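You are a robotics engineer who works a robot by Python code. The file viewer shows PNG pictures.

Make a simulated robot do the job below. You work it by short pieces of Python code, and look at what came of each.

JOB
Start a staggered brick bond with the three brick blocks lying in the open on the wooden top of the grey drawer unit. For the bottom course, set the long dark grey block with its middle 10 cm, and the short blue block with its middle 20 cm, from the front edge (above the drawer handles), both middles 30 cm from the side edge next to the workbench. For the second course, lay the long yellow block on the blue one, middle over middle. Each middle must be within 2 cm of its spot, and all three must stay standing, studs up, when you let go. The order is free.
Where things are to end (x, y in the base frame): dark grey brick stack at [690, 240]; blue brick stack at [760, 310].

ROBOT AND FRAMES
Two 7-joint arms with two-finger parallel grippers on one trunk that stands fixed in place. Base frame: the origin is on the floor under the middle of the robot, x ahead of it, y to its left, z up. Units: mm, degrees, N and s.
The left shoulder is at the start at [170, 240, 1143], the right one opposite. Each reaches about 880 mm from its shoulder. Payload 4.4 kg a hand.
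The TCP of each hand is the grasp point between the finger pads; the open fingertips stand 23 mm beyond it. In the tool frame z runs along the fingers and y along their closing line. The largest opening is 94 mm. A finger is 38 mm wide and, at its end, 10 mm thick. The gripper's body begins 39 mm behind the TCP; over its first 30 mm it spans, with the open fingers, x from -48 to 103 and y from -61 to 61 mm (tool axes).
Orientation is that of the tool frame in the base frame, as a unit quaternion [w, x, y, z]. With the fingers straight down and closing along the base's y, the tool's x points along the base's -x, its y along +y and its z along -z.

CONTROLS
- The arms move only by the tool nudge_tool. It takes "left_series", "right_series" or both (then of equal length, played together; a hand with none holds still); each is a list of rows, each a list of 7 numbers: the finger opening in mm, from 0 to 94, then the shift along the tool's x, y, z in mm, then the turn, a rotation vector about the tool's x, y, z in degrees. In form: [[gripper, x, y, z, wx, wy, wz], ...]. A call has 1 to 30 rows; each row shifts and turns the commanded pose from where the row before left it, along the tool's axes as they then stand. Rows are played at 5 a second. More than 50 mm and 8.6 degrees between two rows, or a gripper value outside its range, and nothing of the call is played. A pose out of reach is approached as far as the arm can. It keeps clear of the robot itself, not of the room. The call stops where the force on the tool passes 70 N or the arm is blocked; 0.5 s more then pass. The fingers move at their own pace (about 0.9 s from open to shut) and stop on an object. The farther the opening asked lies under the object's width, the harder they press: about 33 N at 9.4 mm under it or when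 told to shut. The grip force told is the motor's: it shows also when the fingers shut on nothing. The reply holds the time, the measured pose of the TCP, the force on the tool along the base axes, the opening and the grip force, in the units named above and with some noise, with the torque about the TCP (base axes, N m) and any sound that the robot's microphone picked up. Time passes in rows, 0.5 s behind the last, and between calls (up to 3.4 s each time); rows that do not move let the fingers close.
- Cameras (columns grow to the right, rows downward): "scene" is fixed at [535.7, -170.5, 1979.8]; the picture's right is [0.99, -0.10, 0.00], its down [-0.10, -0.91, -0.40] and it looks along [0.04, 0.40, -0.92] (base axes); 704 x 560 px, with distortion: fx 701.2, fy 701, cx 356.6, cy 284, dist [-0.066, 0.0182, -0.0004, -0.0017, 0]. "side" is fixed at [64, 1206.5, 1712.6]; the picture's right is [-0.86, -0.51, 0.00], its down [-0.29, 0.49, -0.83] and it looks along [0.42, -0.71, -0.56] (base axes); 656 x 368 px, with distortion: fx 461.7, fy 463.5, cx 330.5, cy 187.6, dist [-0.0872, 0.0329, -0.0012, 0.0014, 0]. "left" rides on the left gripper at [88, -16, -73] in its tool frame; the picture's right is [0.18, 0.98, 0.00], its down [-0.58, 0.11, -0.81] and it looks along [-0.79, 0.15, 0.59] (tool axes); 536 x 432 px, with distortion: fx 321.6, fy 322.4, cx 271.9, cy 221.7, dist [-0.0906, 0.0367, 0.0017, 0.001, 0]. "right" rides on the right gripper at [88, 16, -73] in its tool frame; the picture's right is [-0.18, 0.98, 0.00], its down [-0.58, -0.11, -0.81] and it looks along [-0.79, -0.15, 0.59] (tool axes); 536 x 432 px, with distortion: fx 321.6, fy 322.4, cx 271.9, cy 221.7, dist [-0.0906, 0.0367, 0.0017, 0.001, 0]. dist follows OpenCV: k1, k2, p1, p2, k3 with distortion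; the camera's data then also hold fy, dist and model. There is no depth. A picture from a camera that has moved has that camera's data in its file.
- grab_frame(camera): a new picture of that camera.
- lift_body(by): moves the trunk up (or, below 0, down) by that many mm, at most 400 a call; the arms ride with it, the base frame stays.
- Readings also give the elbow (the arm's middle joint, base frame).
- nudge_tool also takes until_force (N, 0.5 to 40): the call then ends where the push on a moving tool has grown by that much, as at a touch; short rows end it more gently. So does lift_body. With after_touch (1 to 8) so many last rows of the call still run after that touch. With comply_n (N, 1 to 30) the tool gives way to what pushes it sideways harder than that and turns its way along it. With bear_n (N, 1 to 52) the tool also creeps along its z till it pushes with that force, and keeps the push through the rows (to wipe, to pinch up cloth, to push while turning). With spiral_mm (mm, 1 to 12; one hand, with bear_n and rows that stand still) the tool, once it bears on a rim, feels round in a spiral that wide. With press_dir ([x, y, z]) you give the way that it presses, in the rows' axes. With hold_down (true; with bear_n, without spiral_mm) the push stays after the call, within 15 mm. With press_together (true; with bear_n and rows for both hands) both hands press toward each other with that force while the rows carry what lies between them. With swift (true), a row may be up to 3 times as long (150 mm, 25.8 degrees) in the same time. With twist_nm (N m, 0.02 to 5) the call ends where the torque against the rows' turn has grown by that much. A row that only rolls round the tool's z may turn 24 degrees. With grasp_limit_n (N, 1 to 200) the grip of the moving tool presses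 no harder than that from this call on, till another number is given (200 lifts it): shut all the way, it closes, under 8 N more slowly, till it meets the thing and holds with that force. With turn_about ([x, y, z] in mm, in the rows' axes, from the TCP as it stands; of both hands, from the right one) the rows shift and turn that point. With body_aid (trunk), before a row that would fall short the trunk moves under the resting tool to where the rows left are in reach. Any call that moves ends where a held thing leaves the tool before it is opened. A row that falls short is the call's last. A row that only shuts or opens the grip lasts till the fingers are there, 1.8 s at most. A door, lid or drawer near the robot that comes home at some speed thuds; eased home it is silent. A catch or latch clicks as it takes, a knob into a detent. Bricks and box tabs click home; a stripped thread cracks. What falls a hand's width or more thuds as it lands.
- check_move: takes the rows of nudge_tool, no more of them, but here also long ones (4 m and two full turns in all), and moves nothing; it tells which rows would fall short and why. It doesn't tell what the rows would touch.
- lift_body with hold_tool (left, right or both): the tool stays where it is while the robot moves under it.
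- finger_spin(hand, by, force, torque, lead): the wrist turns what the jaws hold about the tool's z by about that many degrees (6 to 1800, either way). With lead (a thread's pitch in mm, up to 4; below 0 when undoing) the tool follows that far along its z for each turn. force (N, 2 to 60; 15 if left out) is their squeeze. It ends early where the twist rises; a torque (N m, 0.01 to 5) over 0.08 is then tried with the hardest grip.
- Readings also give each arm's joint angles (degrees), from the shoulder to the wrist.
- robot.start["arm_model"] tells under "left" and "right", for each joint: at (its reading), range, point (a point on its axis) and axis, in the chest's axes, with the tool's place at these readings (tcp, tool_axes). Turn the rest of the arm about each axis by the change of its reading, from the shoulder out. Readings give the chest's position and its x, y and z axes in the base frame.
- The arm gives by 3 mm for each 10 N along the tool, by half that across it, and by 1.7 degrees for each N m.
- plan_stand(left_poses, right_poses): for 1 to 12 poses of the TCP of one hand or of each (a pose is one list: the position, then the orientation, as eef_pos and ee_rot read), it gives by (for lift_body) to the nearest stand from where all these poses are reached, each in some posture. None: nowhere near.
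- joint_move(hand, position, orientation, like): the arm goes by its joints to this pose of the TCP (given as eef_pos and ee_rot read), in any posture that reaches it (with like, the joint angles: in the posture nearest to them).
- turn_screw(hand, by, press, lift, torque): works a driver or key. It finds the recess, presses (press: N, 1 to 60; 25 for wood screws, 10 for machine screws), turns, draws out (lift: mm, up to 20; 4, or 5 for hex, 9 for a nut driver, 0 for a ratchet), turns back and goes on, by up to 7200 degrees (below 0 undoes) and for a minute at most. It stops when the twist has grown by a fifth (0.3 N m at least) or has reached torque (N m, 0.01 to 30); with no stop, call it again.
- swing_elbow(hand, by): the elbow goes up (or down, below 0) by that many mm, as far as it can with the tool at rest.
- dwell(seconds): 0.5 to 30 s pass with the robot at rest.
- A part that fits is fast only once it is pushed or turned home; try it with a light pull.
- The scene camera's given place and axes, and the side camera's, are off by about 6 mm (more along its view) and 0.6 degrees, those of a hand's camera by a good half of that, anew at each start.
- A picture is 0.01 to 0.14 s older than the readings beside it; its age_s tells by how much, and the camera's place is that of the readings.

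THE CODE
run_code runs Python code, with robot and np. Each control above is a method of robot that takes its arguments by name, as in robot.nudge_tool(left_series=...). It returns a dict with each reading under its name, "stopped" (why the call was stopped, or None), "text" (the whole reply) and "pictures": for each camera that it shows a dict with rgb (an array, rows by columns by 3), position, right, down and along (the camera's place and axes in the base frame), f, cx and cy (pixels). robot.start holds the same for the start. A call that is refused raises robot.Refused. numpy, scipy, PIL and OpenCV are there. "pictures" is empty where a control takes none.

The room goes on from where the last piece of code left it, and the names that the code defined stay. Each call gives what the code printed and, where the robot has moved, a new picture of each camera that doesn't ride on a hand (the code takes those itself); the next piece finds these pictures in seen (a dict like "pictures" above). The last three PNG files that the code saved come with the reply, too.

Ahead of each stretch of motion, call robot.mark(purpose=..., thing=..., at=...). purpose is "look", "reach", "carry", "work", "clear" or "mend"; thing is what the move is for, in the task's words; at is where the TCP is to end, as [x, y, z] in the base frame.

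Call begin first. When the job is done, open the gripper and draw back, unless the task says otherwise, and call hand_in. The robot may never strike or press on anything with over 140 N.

Request:
begin()

```text
The code runs in /workdir/runs/start0.
time_s: 0.0
left_eef_pos: [359.2, 404.5, 1171.6]
left_ee_rot: [-0.001, -0.001, 1.0, -0.001]
left_contact_force: [0.0, -0.3, -0.1]
left_torque: [0.03, -0.02, 0.01]
left_width: 94.2
left_gripper_force: 0.0
left_joint angles: [78.2, 146.5, -43.8, 138.7, 132.8, -81.5, 21.7]
left_elbow: [28.8, 511.4, 1363.1]
right_eef_pos: [444.7, -337.9, 1211.8]
right_ee_rot: [0.0, -0.001, 1.0, 0.0]
right_contact_force: [0.2, -0.3, 0.6]
right_torque: [0.01, 0.0, -0.03]
right_width: 94.1
right_gripper_force: 0.0
right_joint angles: [38.2, 114.0, 15.8, 125.7, 127.5, -100.2, 50.2]
right_elbow: [211.9, -582.3, 1296.2]
trunk travel left (down, up): [-150.0, 238.0]
chest position: [124.7, 0.3, 1142.8]
chest axes: [[0.931, 0.0, -0.365], [0.0, 1.0, 0.0], [0.365, 0.0, 0.931]]
at 0 s; pictures: scene, side
```

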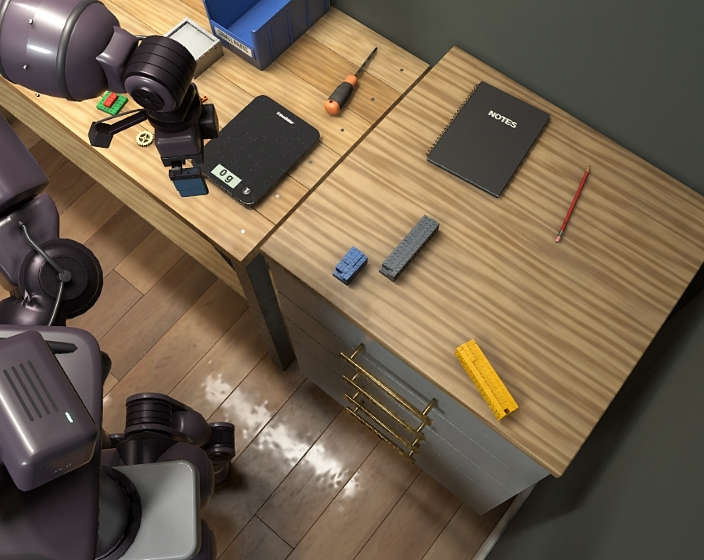

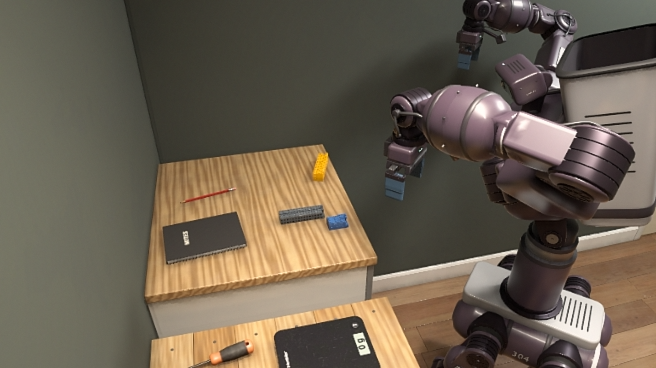

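```python
import numpy as np, cv2
from PIL import Image
print(robot.start.keys())
P=robot.start['pictures']
for k,v in P.items():
    print(k,{a:(b if a!='rgb' else b.shape) for a,b in v.items()})
print(robot.start['arm_model'])
def crop(p,x0,y0,x1,y1,s,name):
    im=Image.fromarray(p['rgb'][y0:y1,x0:x1]).resize(((x1-x0)*s,(y1-y0)*s),Image.BICUBIC); im.save(name)
crop(P['scene'],320,200,460,300,8,'a.png')
crop(P['scene'],430,320,550,440,8,'b.png')
crop(P['side'],260,135,390,245,8,'c.png')
```

```text
dict_keys(['stopped', 'text', 'time_s', 'left_eef_pos', 'left_ee_rot', 'left_contact_force', 'left_torque', 'left_width', 'left_gripper_force', 'left_joint angles', 'left_elbow', 'right_eef_pos', 'right_ee_rot', 'right_contact_force', 'right_torque', 'right_width', 'right_gripper_force', 'right_joint angles', 'right_elbow', 'trunk travel left (down, up)', 'chest position', 'chest axes', 'pictures', 'arm_model'])
scene {'position': array([ 535.7, -170.5, 1979.8]), 'right': array([ 0.9946, -0.1039,  0.    ]), 'down': array([-0.0953, -0.9116, -0.3999]), 'along': array([ 0.0416,  0.3978, -0.9165]), 'f': 701.2, 'cx': 356.6, 'cy': 284.0, 'fy': 701.0, 'dist': array([-0.066 ,  0.0182, -0.0004, -0.0017,  0.    ]), 'model': 'radial', 'age_s': 0.125, 'rgb': (560, 704, 3)}
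right {'position': array([ 357.9, -322. , 1284.9]), 'right': array([1.852e-01, 9.827e-01, 5.000e-04]), 'down': array([ 0.5803, -0.1096,  0.807 ]), 'along': array([ 0.7931, -0.1491, -0.5905]), 'f': 321.6, 'cx': 271.9, 'cy': 221.7, 'fy': 322.4, 'dist': array([-0.0906,  0.0367,  0.0017,  0.001 ,  0.    ]), 'model': 'radial', 'age_s': 0.113, 'rgb': (432, 536, 3)}
left {'position': array([ 271.8,  387.2, 1244.5]), 'right': array([-1.837e-01,  9.830e-01, -8.000e-04]), 'down': array([0.5798, 0.109 , 0.8075]), 'along': array([ 0.7938,  0.1479, -0.5899]), 'f': 321.6, 'cx': 271.9, 'cy': 221.7, 'fy': 322.4, 'dist': array([-0.0906,  0.0367,  0.0017,  0.001 ,  0.    ]), 'model': 'radial', 'age_s': 0.126, 'rgb': (432, 536, 3)}
side {'position': array([  64. , 1206.5, 1712.6]), 'right': array([-0.8606, -0.5093,  0.    ]), 'down': array([-0.2871,  0.4851, -0.826 ]), 'along': array([ 0.4206, -0.7109, -0.5637]), 'f': 461.7, 'cx': 330.5, 'cy': 187.6, 'fy': 463.5, 'dist': array([-0.0872,  0.0329, -0.0012,  0.0014,  0.    ]), 'model': 'radial', 'age_s': 0.114, 'rgb': (368, 656, 3)}
{'left': {'at': [78.2, 146.55, -43.81, 138.69, 132.76, -81.47, 21.68], 'range': [[-66.0, 170.0], [-23.0, 147.0], [-147.0, 147.0], [2.0, 144.0], [-164.0, 164.0], [-115.0, 115.0], [-172.0, 172.0]], 'point': [[20.0, 170.8, 0.0], [41.4, 239.6, 16.6], [-28.3, 318.3, 56.2], [-169.7, 509.6, 170.7], [-66.1, 489.6, 216.6], [147.6, 403.6, 263.0], [167.7, 403.6, 211.8]], 'axis': [[0.0, -0.9553, -0.2955], [0.2045, -0.2893, 0.9352], [0.6208, -0.7004, -0.3524], [0.4046, 0.6711, -0.6212], [-0.9096, 0.3657, -0.1974], [-0.3442, -0.9291, -0.1352], [-0.3651, -0.0002, 0.931]], 'slides': [False, False, False, False, False, False, False], 'tcp': [206.8, 403.6, 112.1], 'tool_axes': [[-0.931, 0.0004, -0.3651], [0.0003, 1.0, 0.0003], [0.3651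, 0.0002, -0.931]]}, 'right': {'at': [38.23, 114.01, 15.76, 125.69, 127.52, -100.24, 50.22], 'range': [[-66.0, 170.0], [-23.0, 147.0], [-147.0, 147.0], [2.0, 144.0], [-164.0, 164.0], [-115.0, 115.0], [-172.0, 172.0]], 'point': [[20.0, -170.8, 0.0], [33.5, -243.4, 4.5], [25.3, -346.8, 47.4], [24.7, -579.7, 171.8], [91.3, -514.8, 239.5], [213.9, -337.1, 332.5], [233.9, -337.1, 281.2]], 'axis': [[0.0, -0.9553, 0.2955], [-0.7855, -0.1829, -0.5912], [-0.0735, -0.921, 0.3825], [-0.8047, 0.2813, 0.5228], [0.5213, 0.7562, 0.3955], [0.7154, -0.6399, 0.2805], [0.3652, 0.0001, -0.9309]], 'slides': [False, False, False, False, False, False, False], 'tcp': [273.0, -337.1, 181.6], 'tool_axes': [[-0.9309, 0.0001, -0.3652], [0.0, 1.0, 0.0001], [0.3652, 0.0001, -0.9309]]}}
at 0 s; pictures: a.png, b.png, c.png
```

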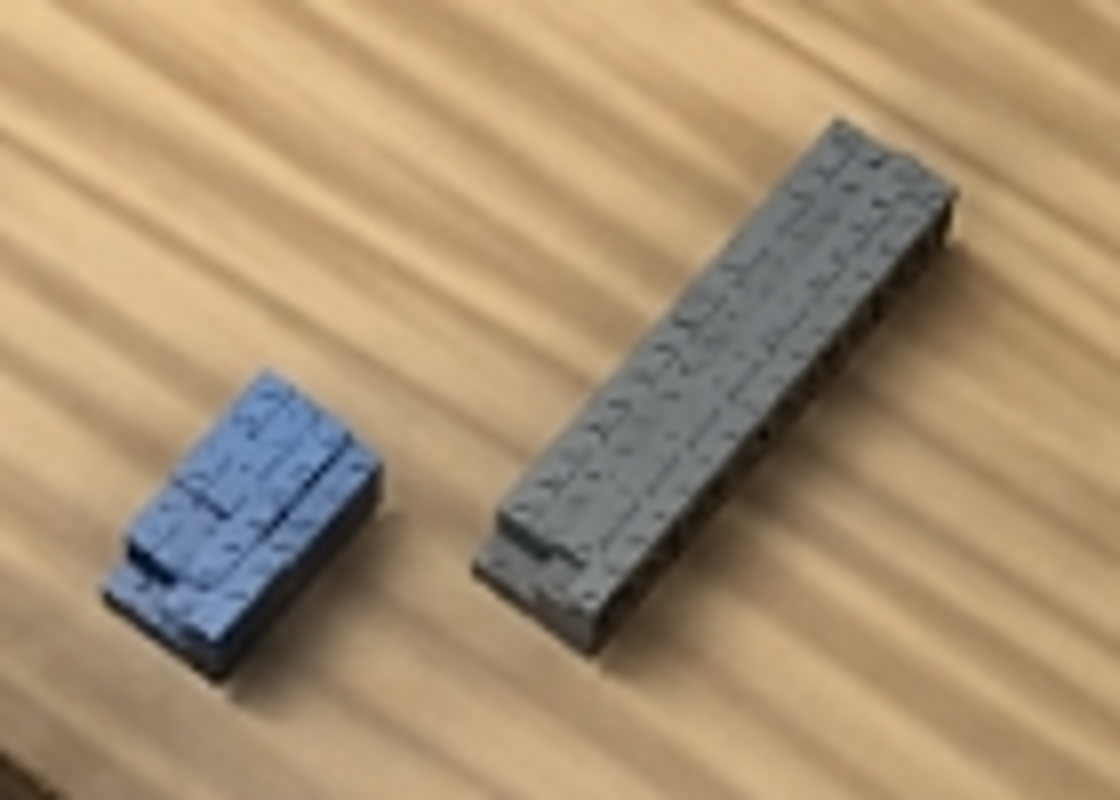

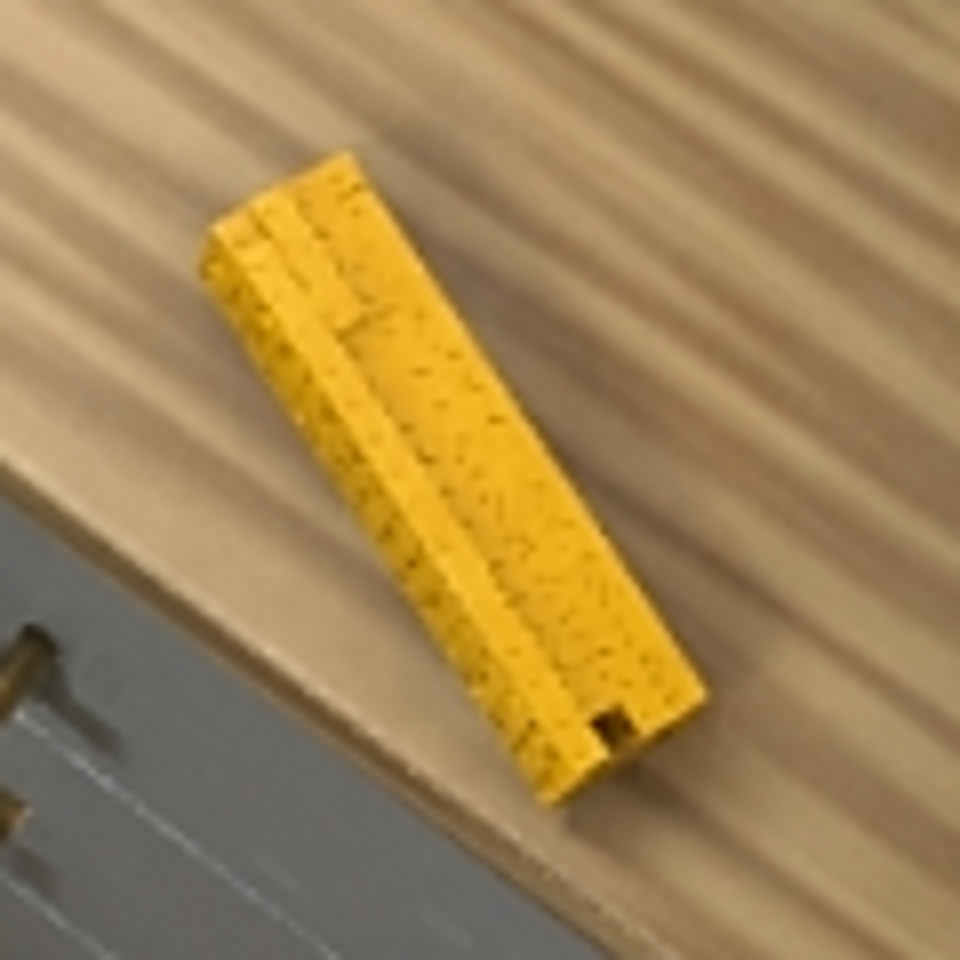

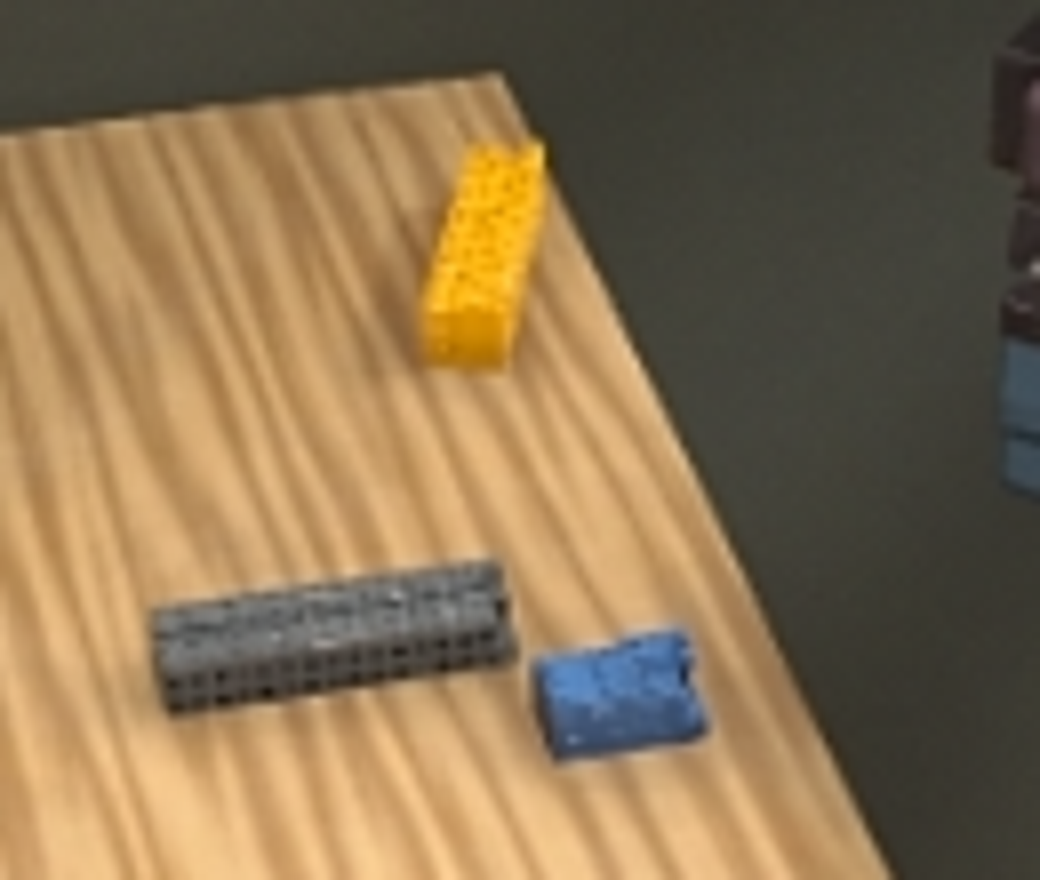

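```python
def K_(p): return np.array([[p['f'],0,p['cx']],[0,p.get('fy',p['f']),p['cy']],[0,0,1.]])
def R_(p): return np.array([p['right'],p['down'],p['along']])
def ray(p,u,v):
    n=cv2.undistortPoints(np.array([[[u,v]]],float),K_(p),np.array(p['dist'],float))[0,0]
    d=R_(p).T@np.array([n[0],n[1],1.]); return np.array(p['position'],float),d/np.linalg.norm(d)
def atz(p,u,v,z):
    o,d=ray(p,u,v); return o+d*(z-o[2])/d[2]
def proj(p,X):
    X=np.atleast_2d(np.array(X,float)); c=(X-p['position'])@R_(p).T
    return cv2.projectPoints(c,np.zeros(3),np.zeros(3),K_(p),np.array(p['dist'],float))[0][:,0]
def tri(obs):
    A=np.zeros((3,3));b=np.zeros(3);rs=[]
    for p,u,v in obs:
        o,d=ray(p,u,v);M=np.eye(3)-np.outer(d,d);A+=M;b+=M@o;rs.append((o,M))
    X=np.linalg.solve(A,b);return X.round(1),[round(float(np.linalg.norm(M@(X-o))),1) for o,M in rs]
S,D=P['scene'],P['side']
print('front-left',tri([(S,260,249),(D,377,258)]))
print('front-right',tri([(S,560,475),(D,322.5,144.5)]))
print('back-left',tri([(S,455,46),(D,145,296)]))
print('pencil tip',tri([(S,589,166),(D,181,203)]))
print('pencil end',tri([(S,557,241),(D,235,189)]))
Image.fromarray(P['left']['rgb']).resize((1072,864),Image.BICUBIC).save('a.png')
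Image.fromarray(P['right']['rgb']).resize((1072,864),Image.BICUBIC).save('b.png')
Image.fromarray(S['rgb']).resize((1408,1120),Image.BICUBIC).save('c.png')
```

```text
front-left (array([418.2, 384.5, 887.3]), [7.4, 7.4])
front-right (array([852.1, -51.3, 893.7]), [9.0, 9.0])
back-left (array([829.6, 792.1, 894.8]), [6.3, 6.3])
pencil tip (array([1024.3,  481.9,  901.9]), [8.0, 8.0])
pencil end (array([932.8, 339. , 899.7]), [7.3, 7.3])
at 0 s; pictures: a.png, b.png, c.png
```

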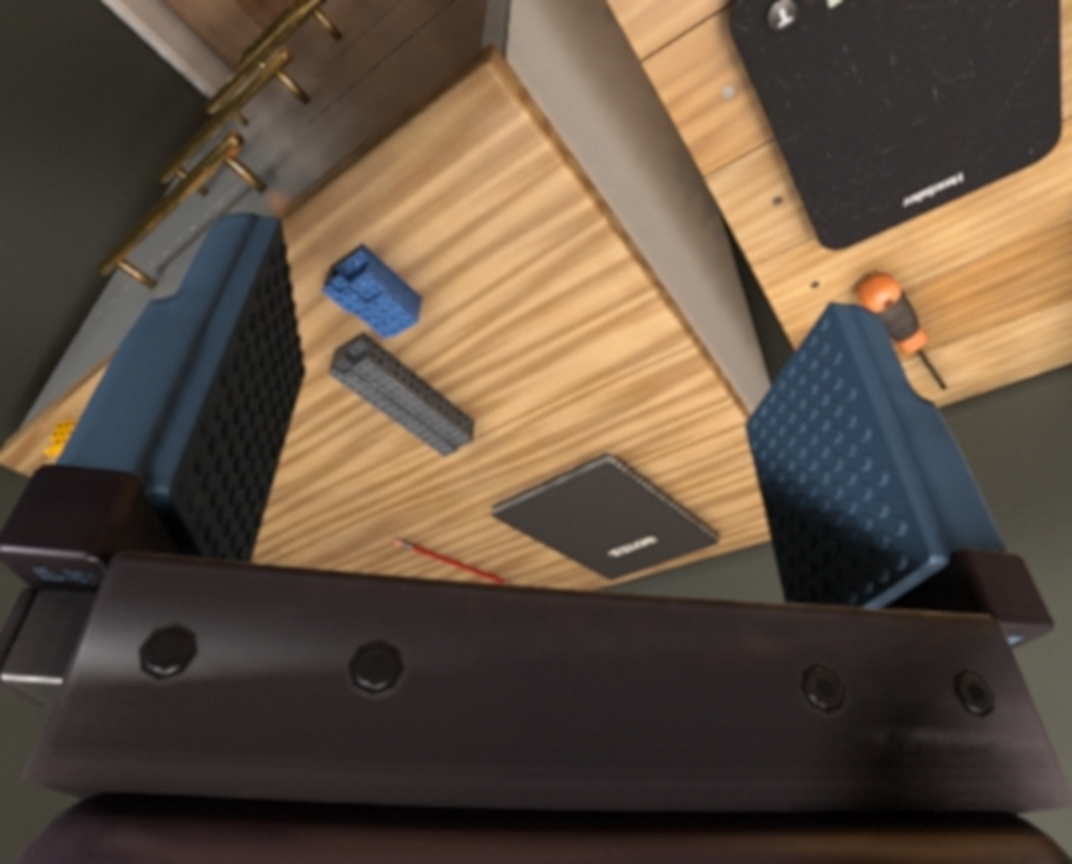

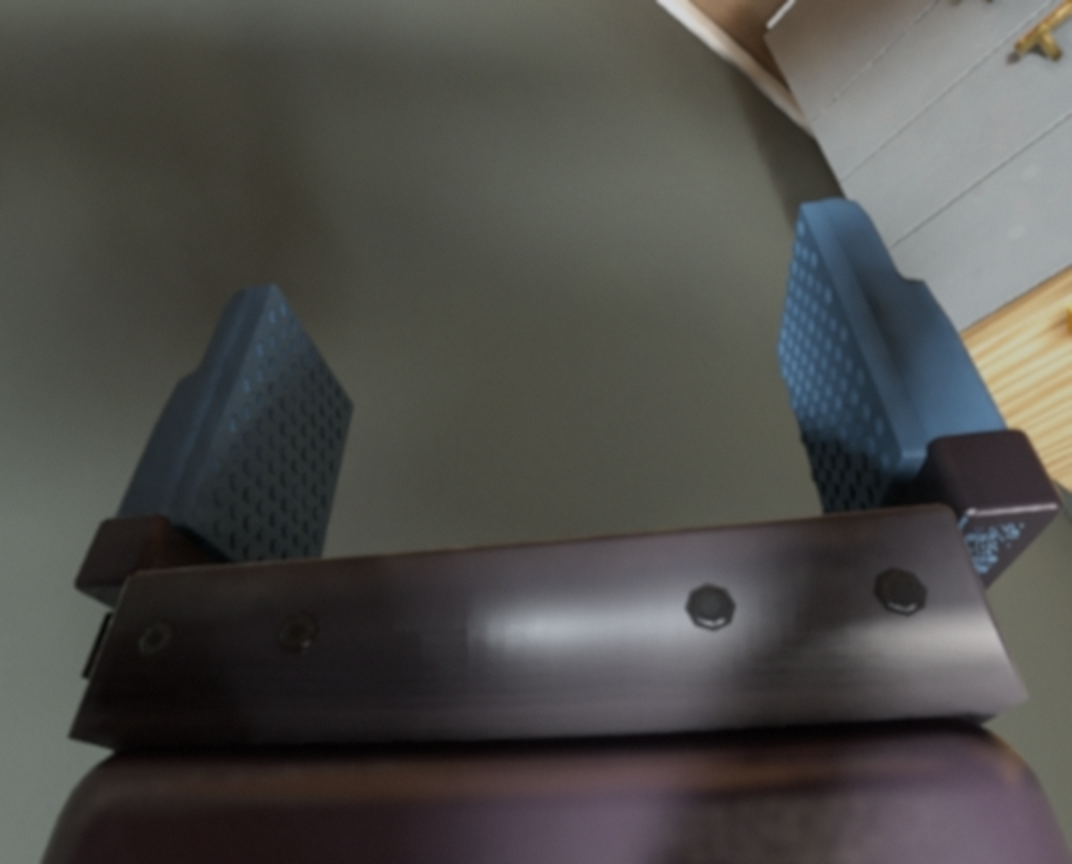

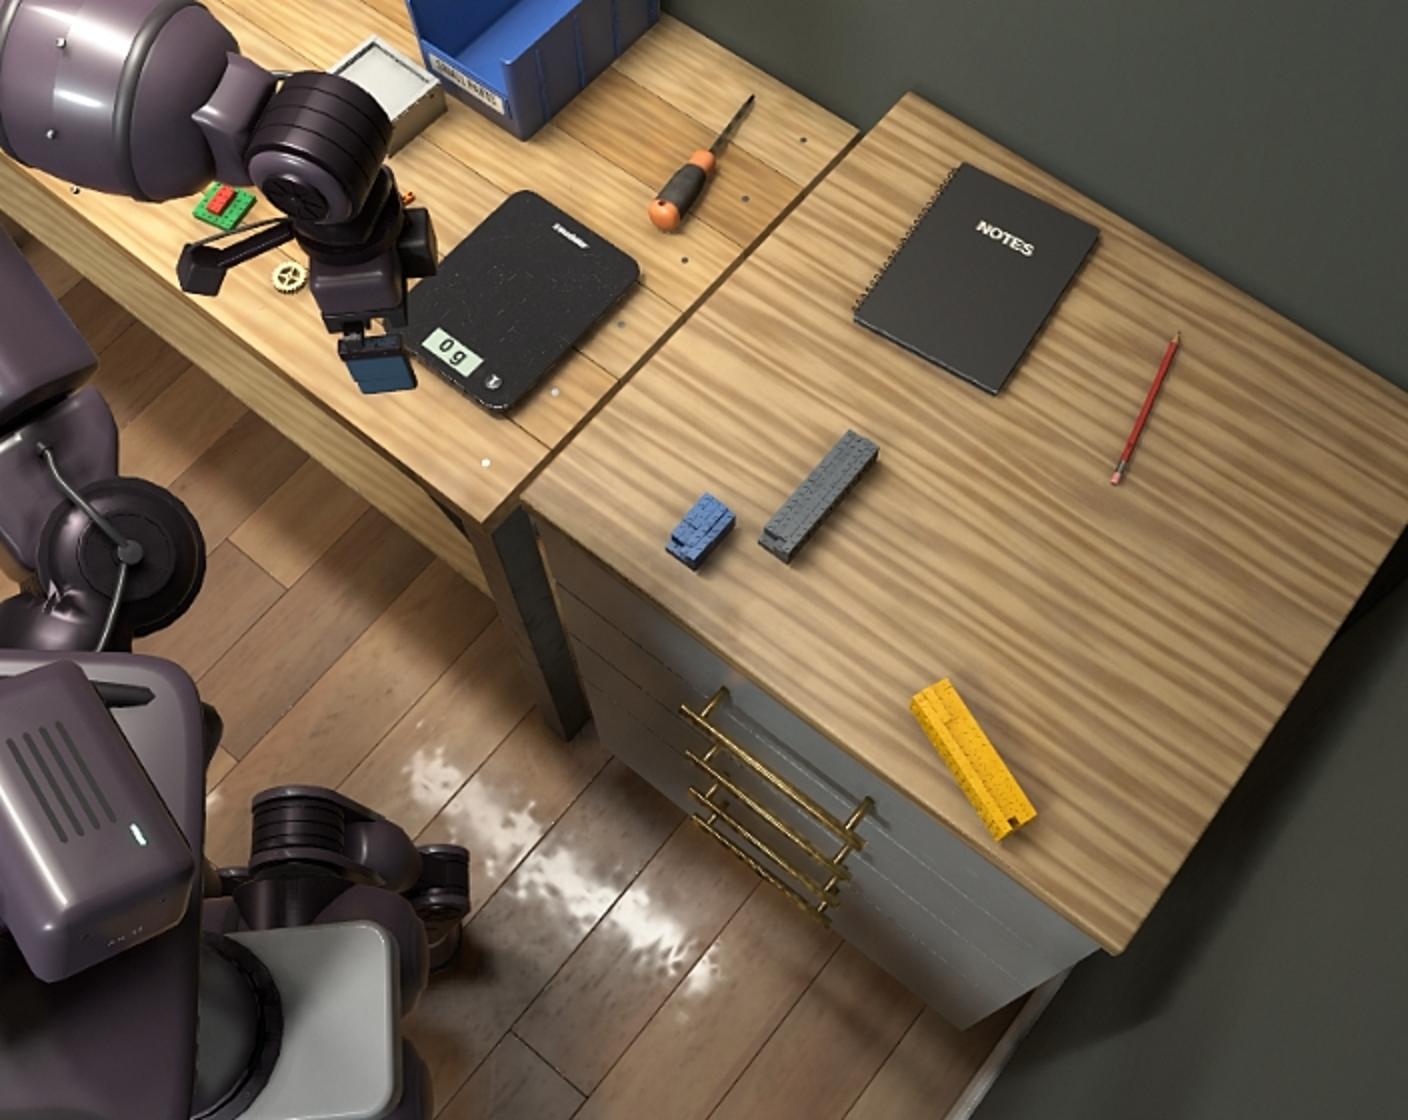

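```python
def grab(cam,n=1):
    ps=[]
    for i in range(n):
        r=robot.grab_frame(camera=cam); ps.append(r['pictures'][cam])
    p=dict(ps[-1]); p['rgb']=np.mean([q['rgb'] for q in ps],0).round().astype(np.uint8)
    for k in ['position','right','down','along']:
        p[k]=np.mean([q[k] for q in ps],0)
    return p
S0=grab('scene',4);D0=grab('side',4);L0=grab('left',4)
print(L0['position'],L0['along'])
from PIL import ImageDraw
def cropg(p,x0,y0,x1,y1,s,name,pts=None,lines=None,grid=10,gamma=1.0):
    a=p['rgb'][y0:y1,x0:x1].astype(float)/255
    a=(a**gamma*255).astype(np.uint8)
    im=Image.fromarray(a).resize(((x1-x0)*s,(y1-y0)*s),Image.BICUBIC)
    d=ImageDraw.Draw(im)
    f=lambda u,v:((u-x0+.5)*s,(v-y0+.5)*s)
    if grid:
        for u in range(-(-x0//grid)*grid,x1,grid):
            X=f(u,0)[0]; d.line([X,0,X,10],fill=(255,0,0)); d.text((X+2,10),str(u),fill=(255,0,0))
        for v in range(-(-y0//grid)*grid,y1,grid):
            Y=f(0,v)[1]; d.line([0,Y,10,Y],fill=(255,0,0)); d.text((12,Y-5),str(v),fill=(255,0,0))
    if pts is not None:
        for u,v in pts:
            X,Y=f(u,v); d.ellipse([X-3,Y-3,X+3,Y+3],outline=(255,0,255))
    if lines is not None:
        for a_,b_ in lines:
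            d.line([*f(*a_),*f(*b_)],fill=(0,255,0))
    if name: im.save(name)
    return im
cropg(L0,150,110,250,240,8,'a.png',gamma=0.7)
cropg(D0,270,195,360,240,12,'b.png',gamma=0.7)
cropg(S0,325,205,450,295,9,'c.png',gamma=0.7)
```

```text
[ 271.8  387.2 1244.5] [ 0.7938  0.1479 -0.5899]
at 0 s; pictures: a.png, b.png, c.png
```

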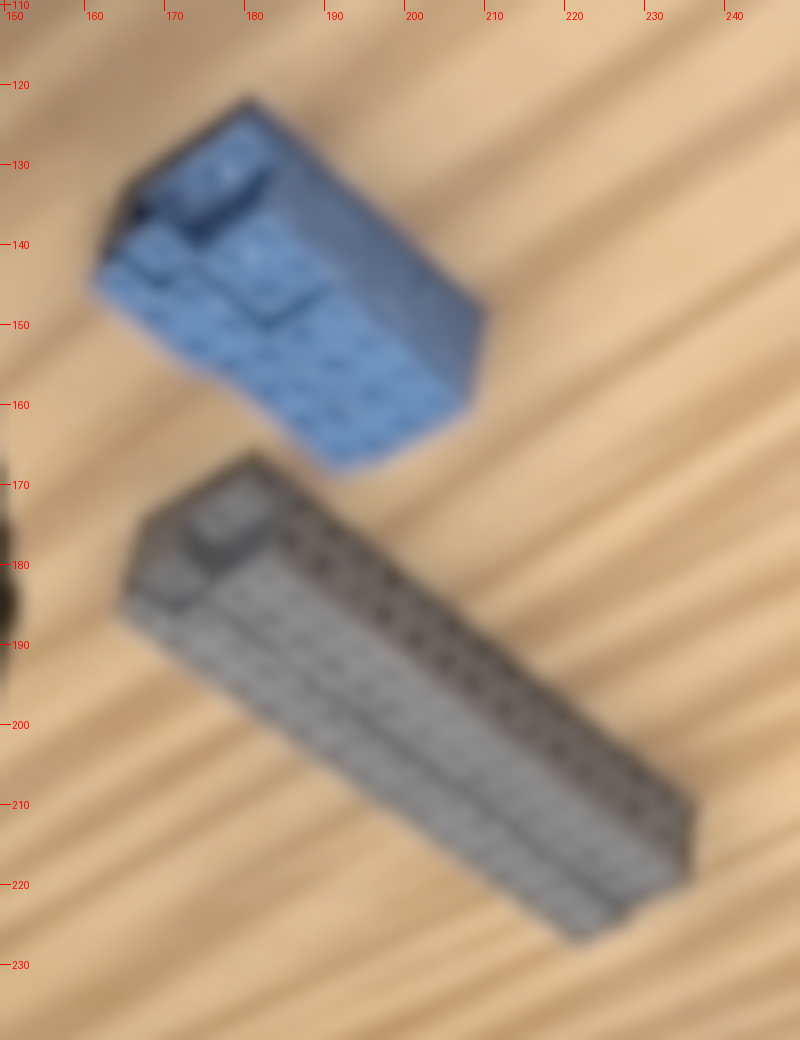

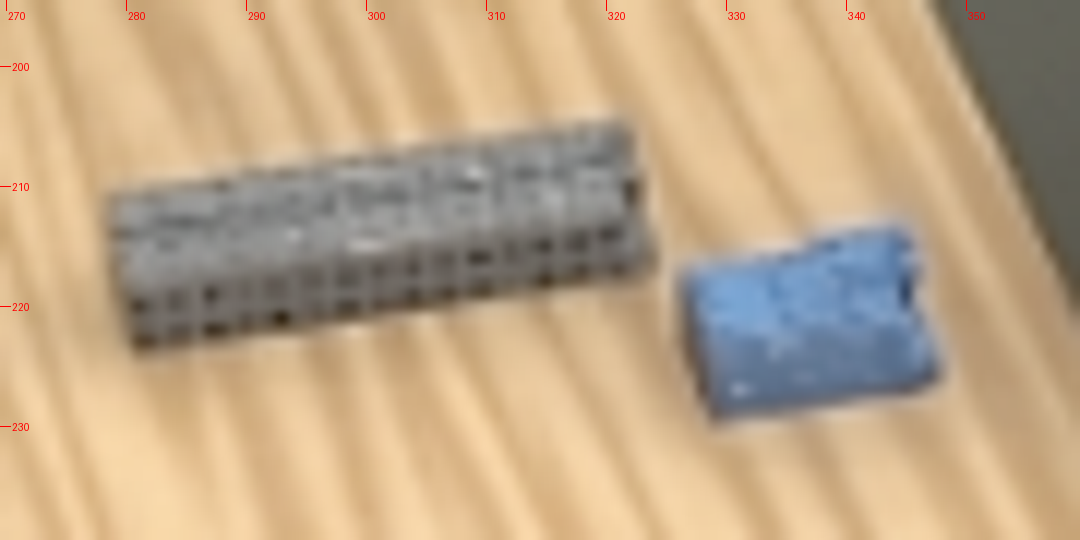

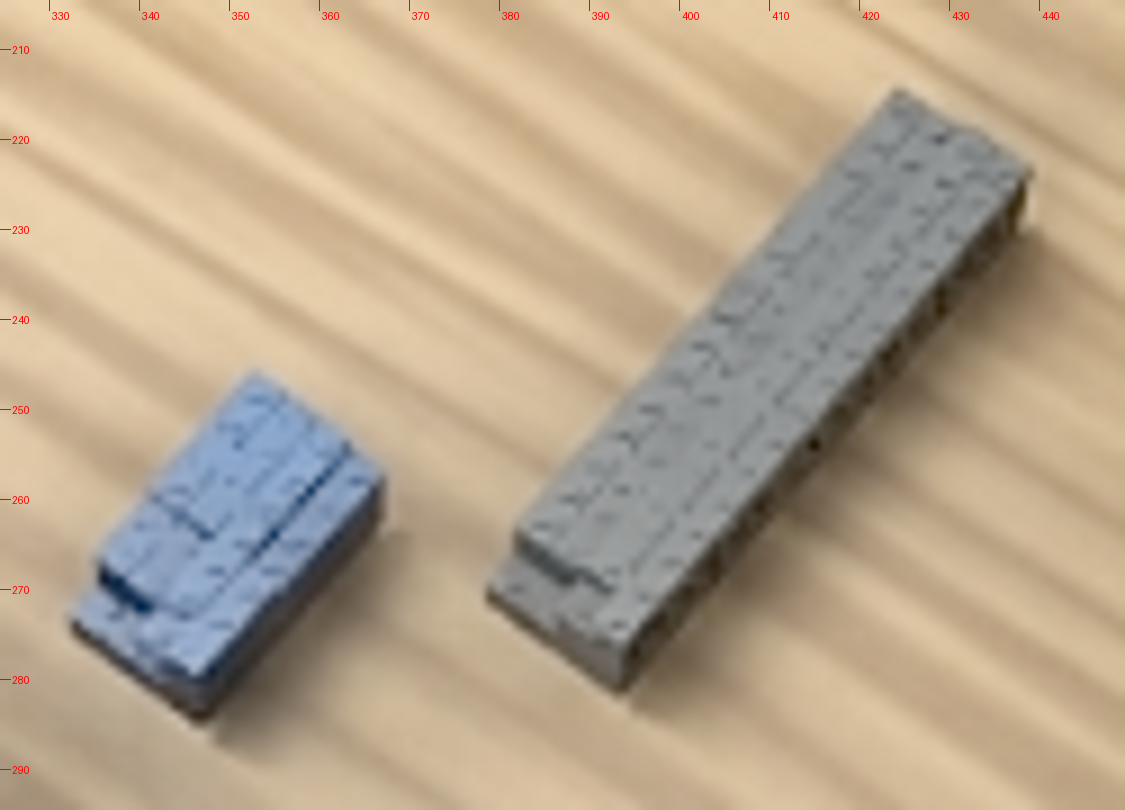

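```python
def tiles(p,cs,name,r=14,s=10,cols=4,gamma=0.8,pts=None):
    ims=[]
    H,W=p['rgb'].shape[:2]
    for (u,v) in cs:
        x0=int(min(max(u-r,0),W-2*r));y0=int(min(max(v-r,0),H-2*r))
        ims.append(cropg(p,x0,y0,x0+2*r,y0+2*r,s,None,grid=5,gamma=gamma,pts=pts))
    w=2*r*s+4;rows=-(-len(ims)//cols)
    o=Image.new('RGB',(w*cols,w*rows))
    for i,im in enumerate(ims):o.paste(im,((i%cols)*w,(i//cols)*w))
    o.save(name)
tiles(S0,[(260,249),(560,475),(455,46),(427,160),(498,196),(550,116),(481,81),(557,241),(589,166),(277,196),(310,162),(342,130),(332,106),(375,48),(246,191),(242,231)],'a.png')
tiles(D0,[(377,258),(322,145),(145,296),(160,164),(246,246),(237,212),(163,227),(166,262),(235,189),(181,203),(248,348),(355,324),(375,316),(315,313),(257,335),(395,190)],'b.png')
tiles(L0,[(246,27),(2,225),(304,228),(248,255),(304,288),(358,269),(200,271),(364,46),(388,100),(407,142),(439,146),(472,194),(392,7),(32,215)],'c.png')
```

```text
at 0 s; pictures: a.png, b.png, c.png
```

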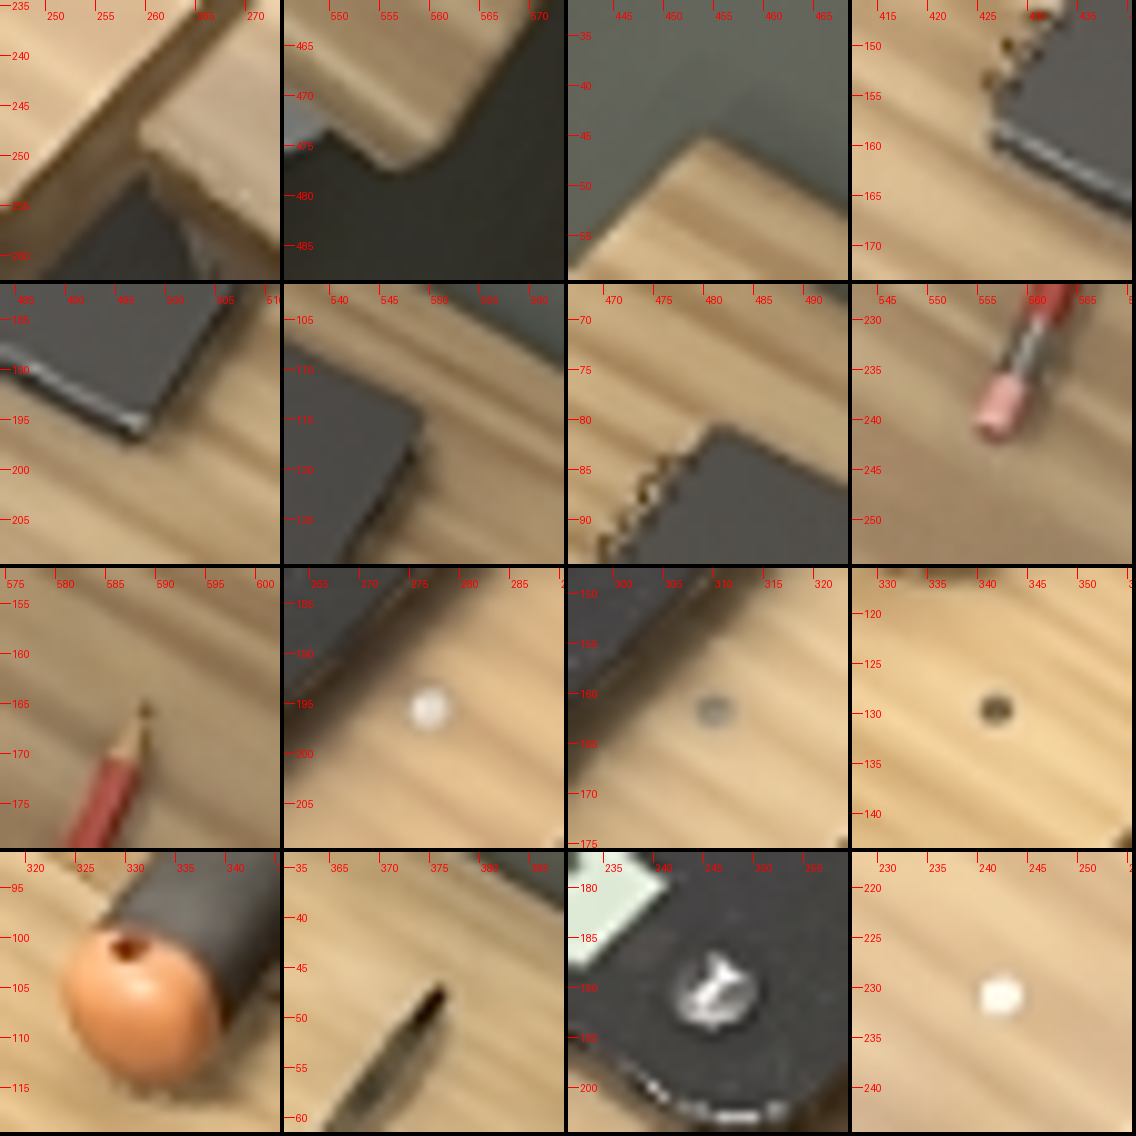

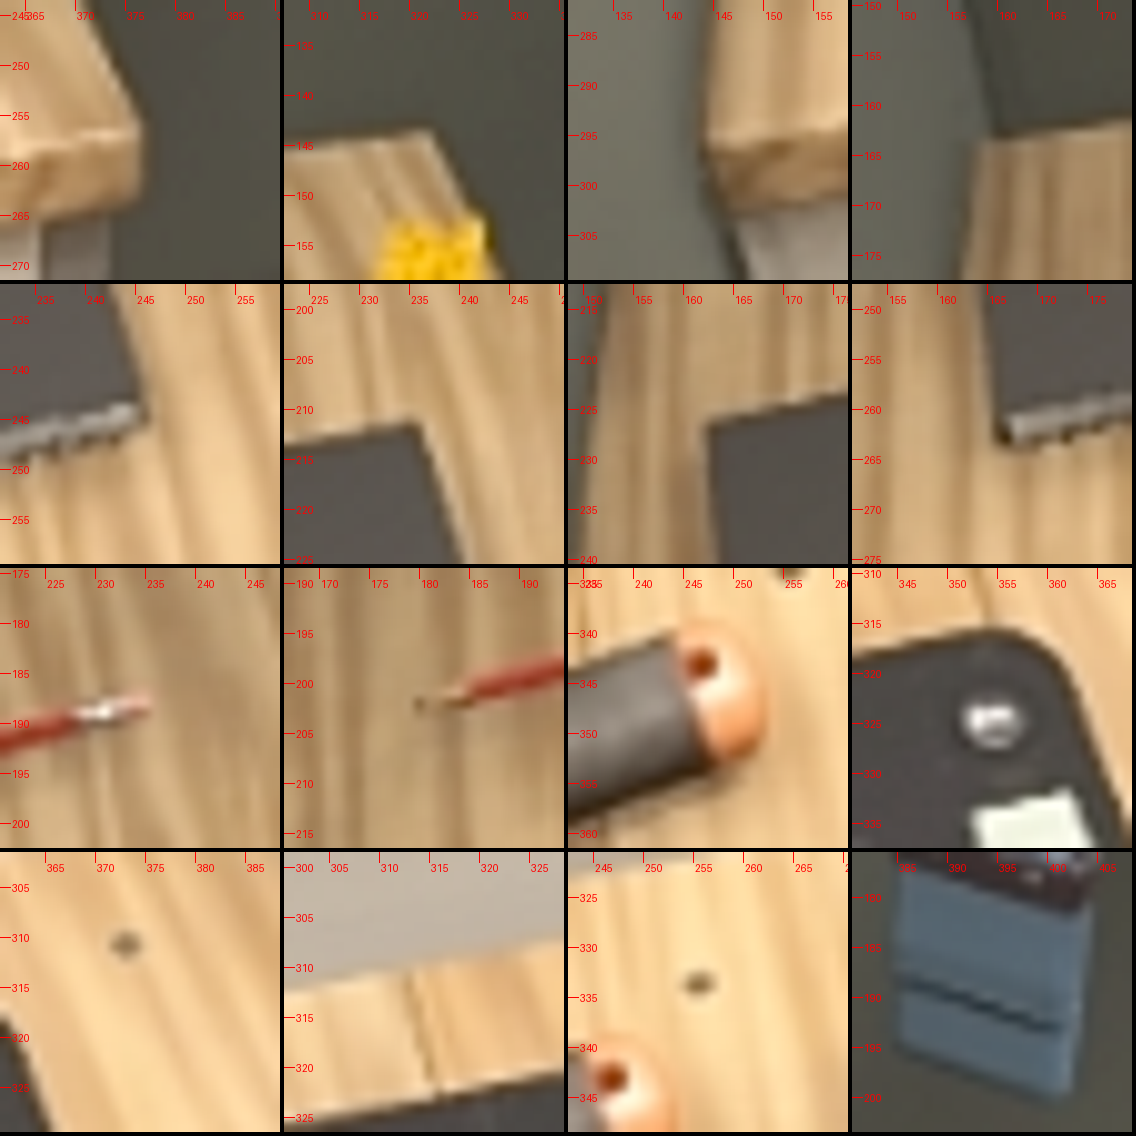

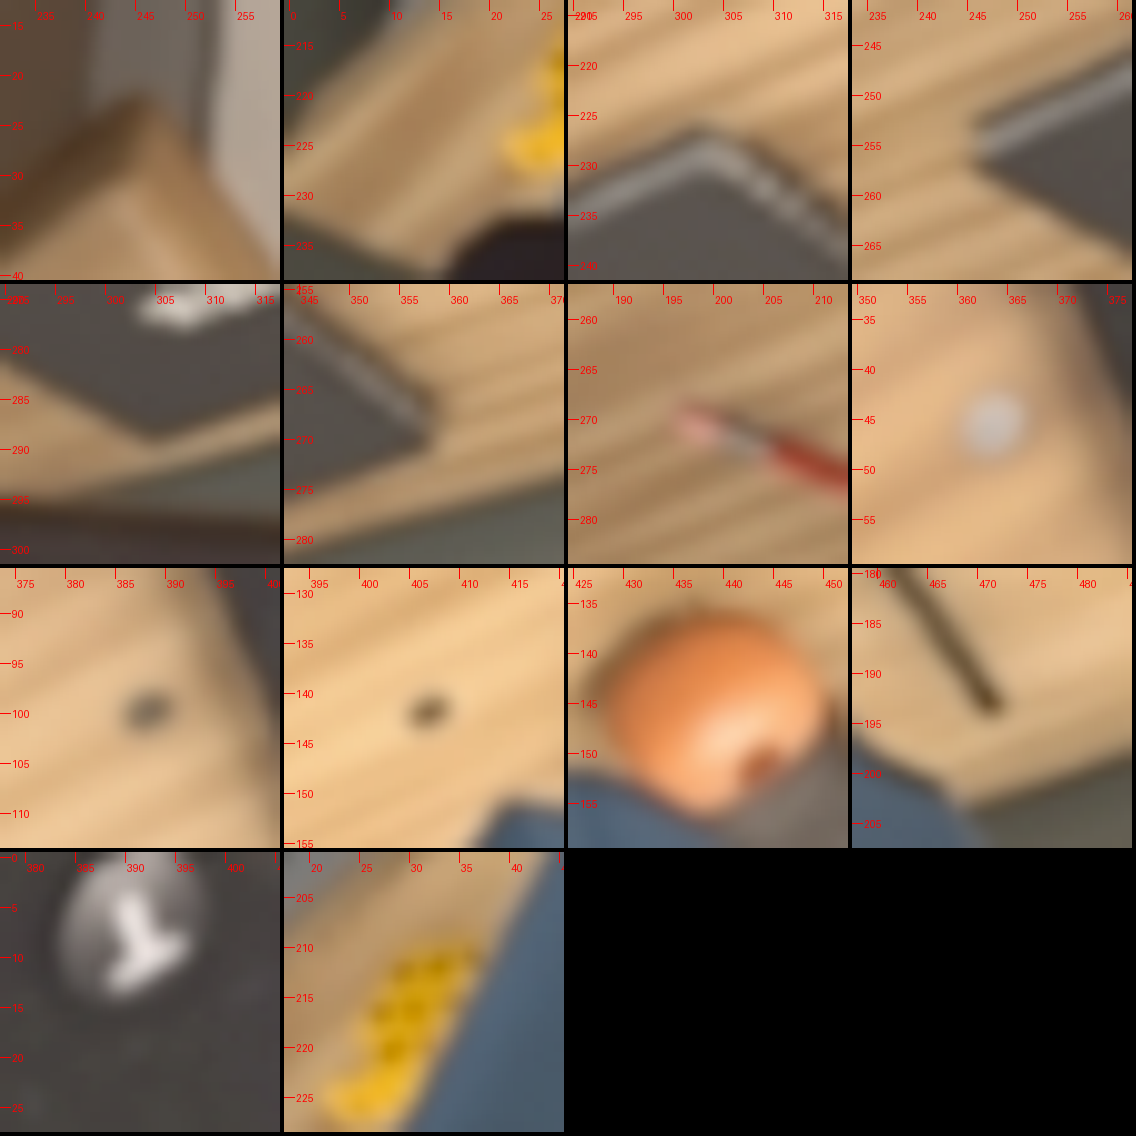

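```python
from scipy.optimize import least_squares
from scipy.spatial.transform import Rotation as Rot
obs={
'FL':{'S':(259,247.5),'D':(376,256.5),'L':(244,30.5)},
'FR':{'S':(560,474.5),'D':(321.3,143.3)},
'BL':{'S':(454.3,44.5),'D':(144.2,296.3)},
'n1':{'S':(426.5,157.5),'D':(245.3,243),'L':(303.3,230)},
'n2':{'S':(497.3,193.8),'D':(236,211.2),'L':(245.5,257)},
'n3':{'S':(549.7,114.3),'D':(162.3,226.5),'L':(305,290)},
'n4':{'S':(481,80.2),'D':(165,260.5),'L':(358.5,271)},
'er':{'S':(557.3,239),'D':(233.7,188.2),'L':(198.3,270.7)},
'pt':{'S':(589,165.7),'D':(180,202.1)},
's1':{'S':(277,195.6),'L':(363.7,45.6)},
's2':{'S':(309.9,161.8),'L':(388.3,99.8)},
's3':{'S':(341.8,129.7),'L':(407,141.8),'D':(255.6,333.6)},
's0':{'S':(242.3,230.8),'D':(373,310.7)},
'hole':{'S':(330,101),'D':(246.9,343.1),'L':(443.5,151.3)},
'tip':{'S':(375.8,47.5),'L':(471.3,193.3)},
'btn':{'S':(245.2,190.5),'D':(354.7,325),'L':(390.7,6.5)},
}
cams0={'S':S0,'D':D0,'L':L0}
def adj(p,v):
    q=dict(p);R=Rot.from_rotvec(np.radians(v[3:])).as_matrix()
    q['position']=p['position']+v[:3]
    for k in ['right','down','along']:q[k]=R@p[k]
    return q
names=list(obs)
X0=np.array([tri([(cams0[c],*uv) for c,uv in obs[n].items()])[0] for n in names])
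sig={'S':(4,0.4),'D':(4,0.4),'L':(2.2,0.22)}
def res(x):
    cs={c:adj(cams0[c],x[6*i:6*i+6]) for i,c in enumerate('SDL')}
    X=x[18:].reshape(-1,3);r=[]
    for n,Xi in zip(names,X):
        for c,uv in obs[n].items(): r+=list((proj(cs[c],Xi)[0]-uv)/0.5)
    for i,c in enumerate('SDL'):
        r+=list(x[6*i:6*i+3]/sig[c][0])+list(x[6*i+3:6*i+6]/sig[c][1])
    g=lambda n:X[names.index(n)]
    r+=[(g('FL')[2]-g('FR')[2])/1,(g('FL')[2]-g('BL')[2])/1]
    r+=[(g('n1')[2]-g(k)[2])/.7 for k in ['n2','n3','n4']]
    r+=[(g('s1')[2]-g(k)[2])/.5 for k in ['s2','s3','s0']]
    return np.array(r)
sol=least_squares(res,np.r_[np.zeros(18),X0.ravel()],loss='soft_l1')
print(sol.cost,sol.x[:18].reshape(3,6).round(2))
for n,Xi in zip(names,sol.x[18:].reshape(-1,3)):print(n,Xi.round(1))
cor={c:sol.x[6*i:6*i+6] for i,c in enumerate('SDL')}
Sc,Dc,Lc=[adj(cams0[c],cor[c]) for c in 'SDL']
def qR(q): return Rot.from_quat([q[1],q[2],q[3],q[0]]).as_matrix()
def Rq(R):
    q=Rot.from_matrix(R).as_quat(); return [q[3],q[0],q[1],q[2]]
pos=np.array(robot.start['left_eef_pos']);R=qR(robot.start['left_ee_rot'])
tips=np.array([pos+R@np.array([x,y,23]) for x in(-19,19) for y in(-57,-47,47,57)])
cropg(Sc,150,140,230,215,10,'a.png',pts=proj(Sc,tips),gamma=.6)
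cropg(Dc,370,145,440,210,10,'b.png',pts=proj(Dc,tips),gamma=.6)
cropg(Lc,0,0,536,432,2,'c.png',pts=proj(Lc,tips),gamma=.8,grid=50)
```

```text
9.566268656355359 [[-0.51  1.09  1.47  0.02  0.57 -0.02]
 [ 0.59 -1.69  2.82 -0.11  0.08  0.17]
 [-0.02  0.15 -1.29  0.04  0.26 -0.03]]
FL [413.3 385.4 901.5]
FR [847.  -47.  901.8]
BL [820.8 794.7 901.6]
n1 [724.8 528.9 914.4]
n2 [837.4 438.5 914.7]
n3 [967.9 598.4 914.6]
n4 [854.8 690.3 914.5]
er [926.3 343.1 908.6]
pt [1017.3  483.6  907.8]
s1 [442.5 544.7 804.7]
s2 [512.5 614.9 804.7]
s3 [582.7 684.9 804.7]
s0 [372.6 474.4 804.7]
hole [564.9 734.3 837.3]
tip [676.3 887.1 808.9]
btn [384.8 551.1 823.7]
at 0 s; pictures: a.png, b.png, c.png
```

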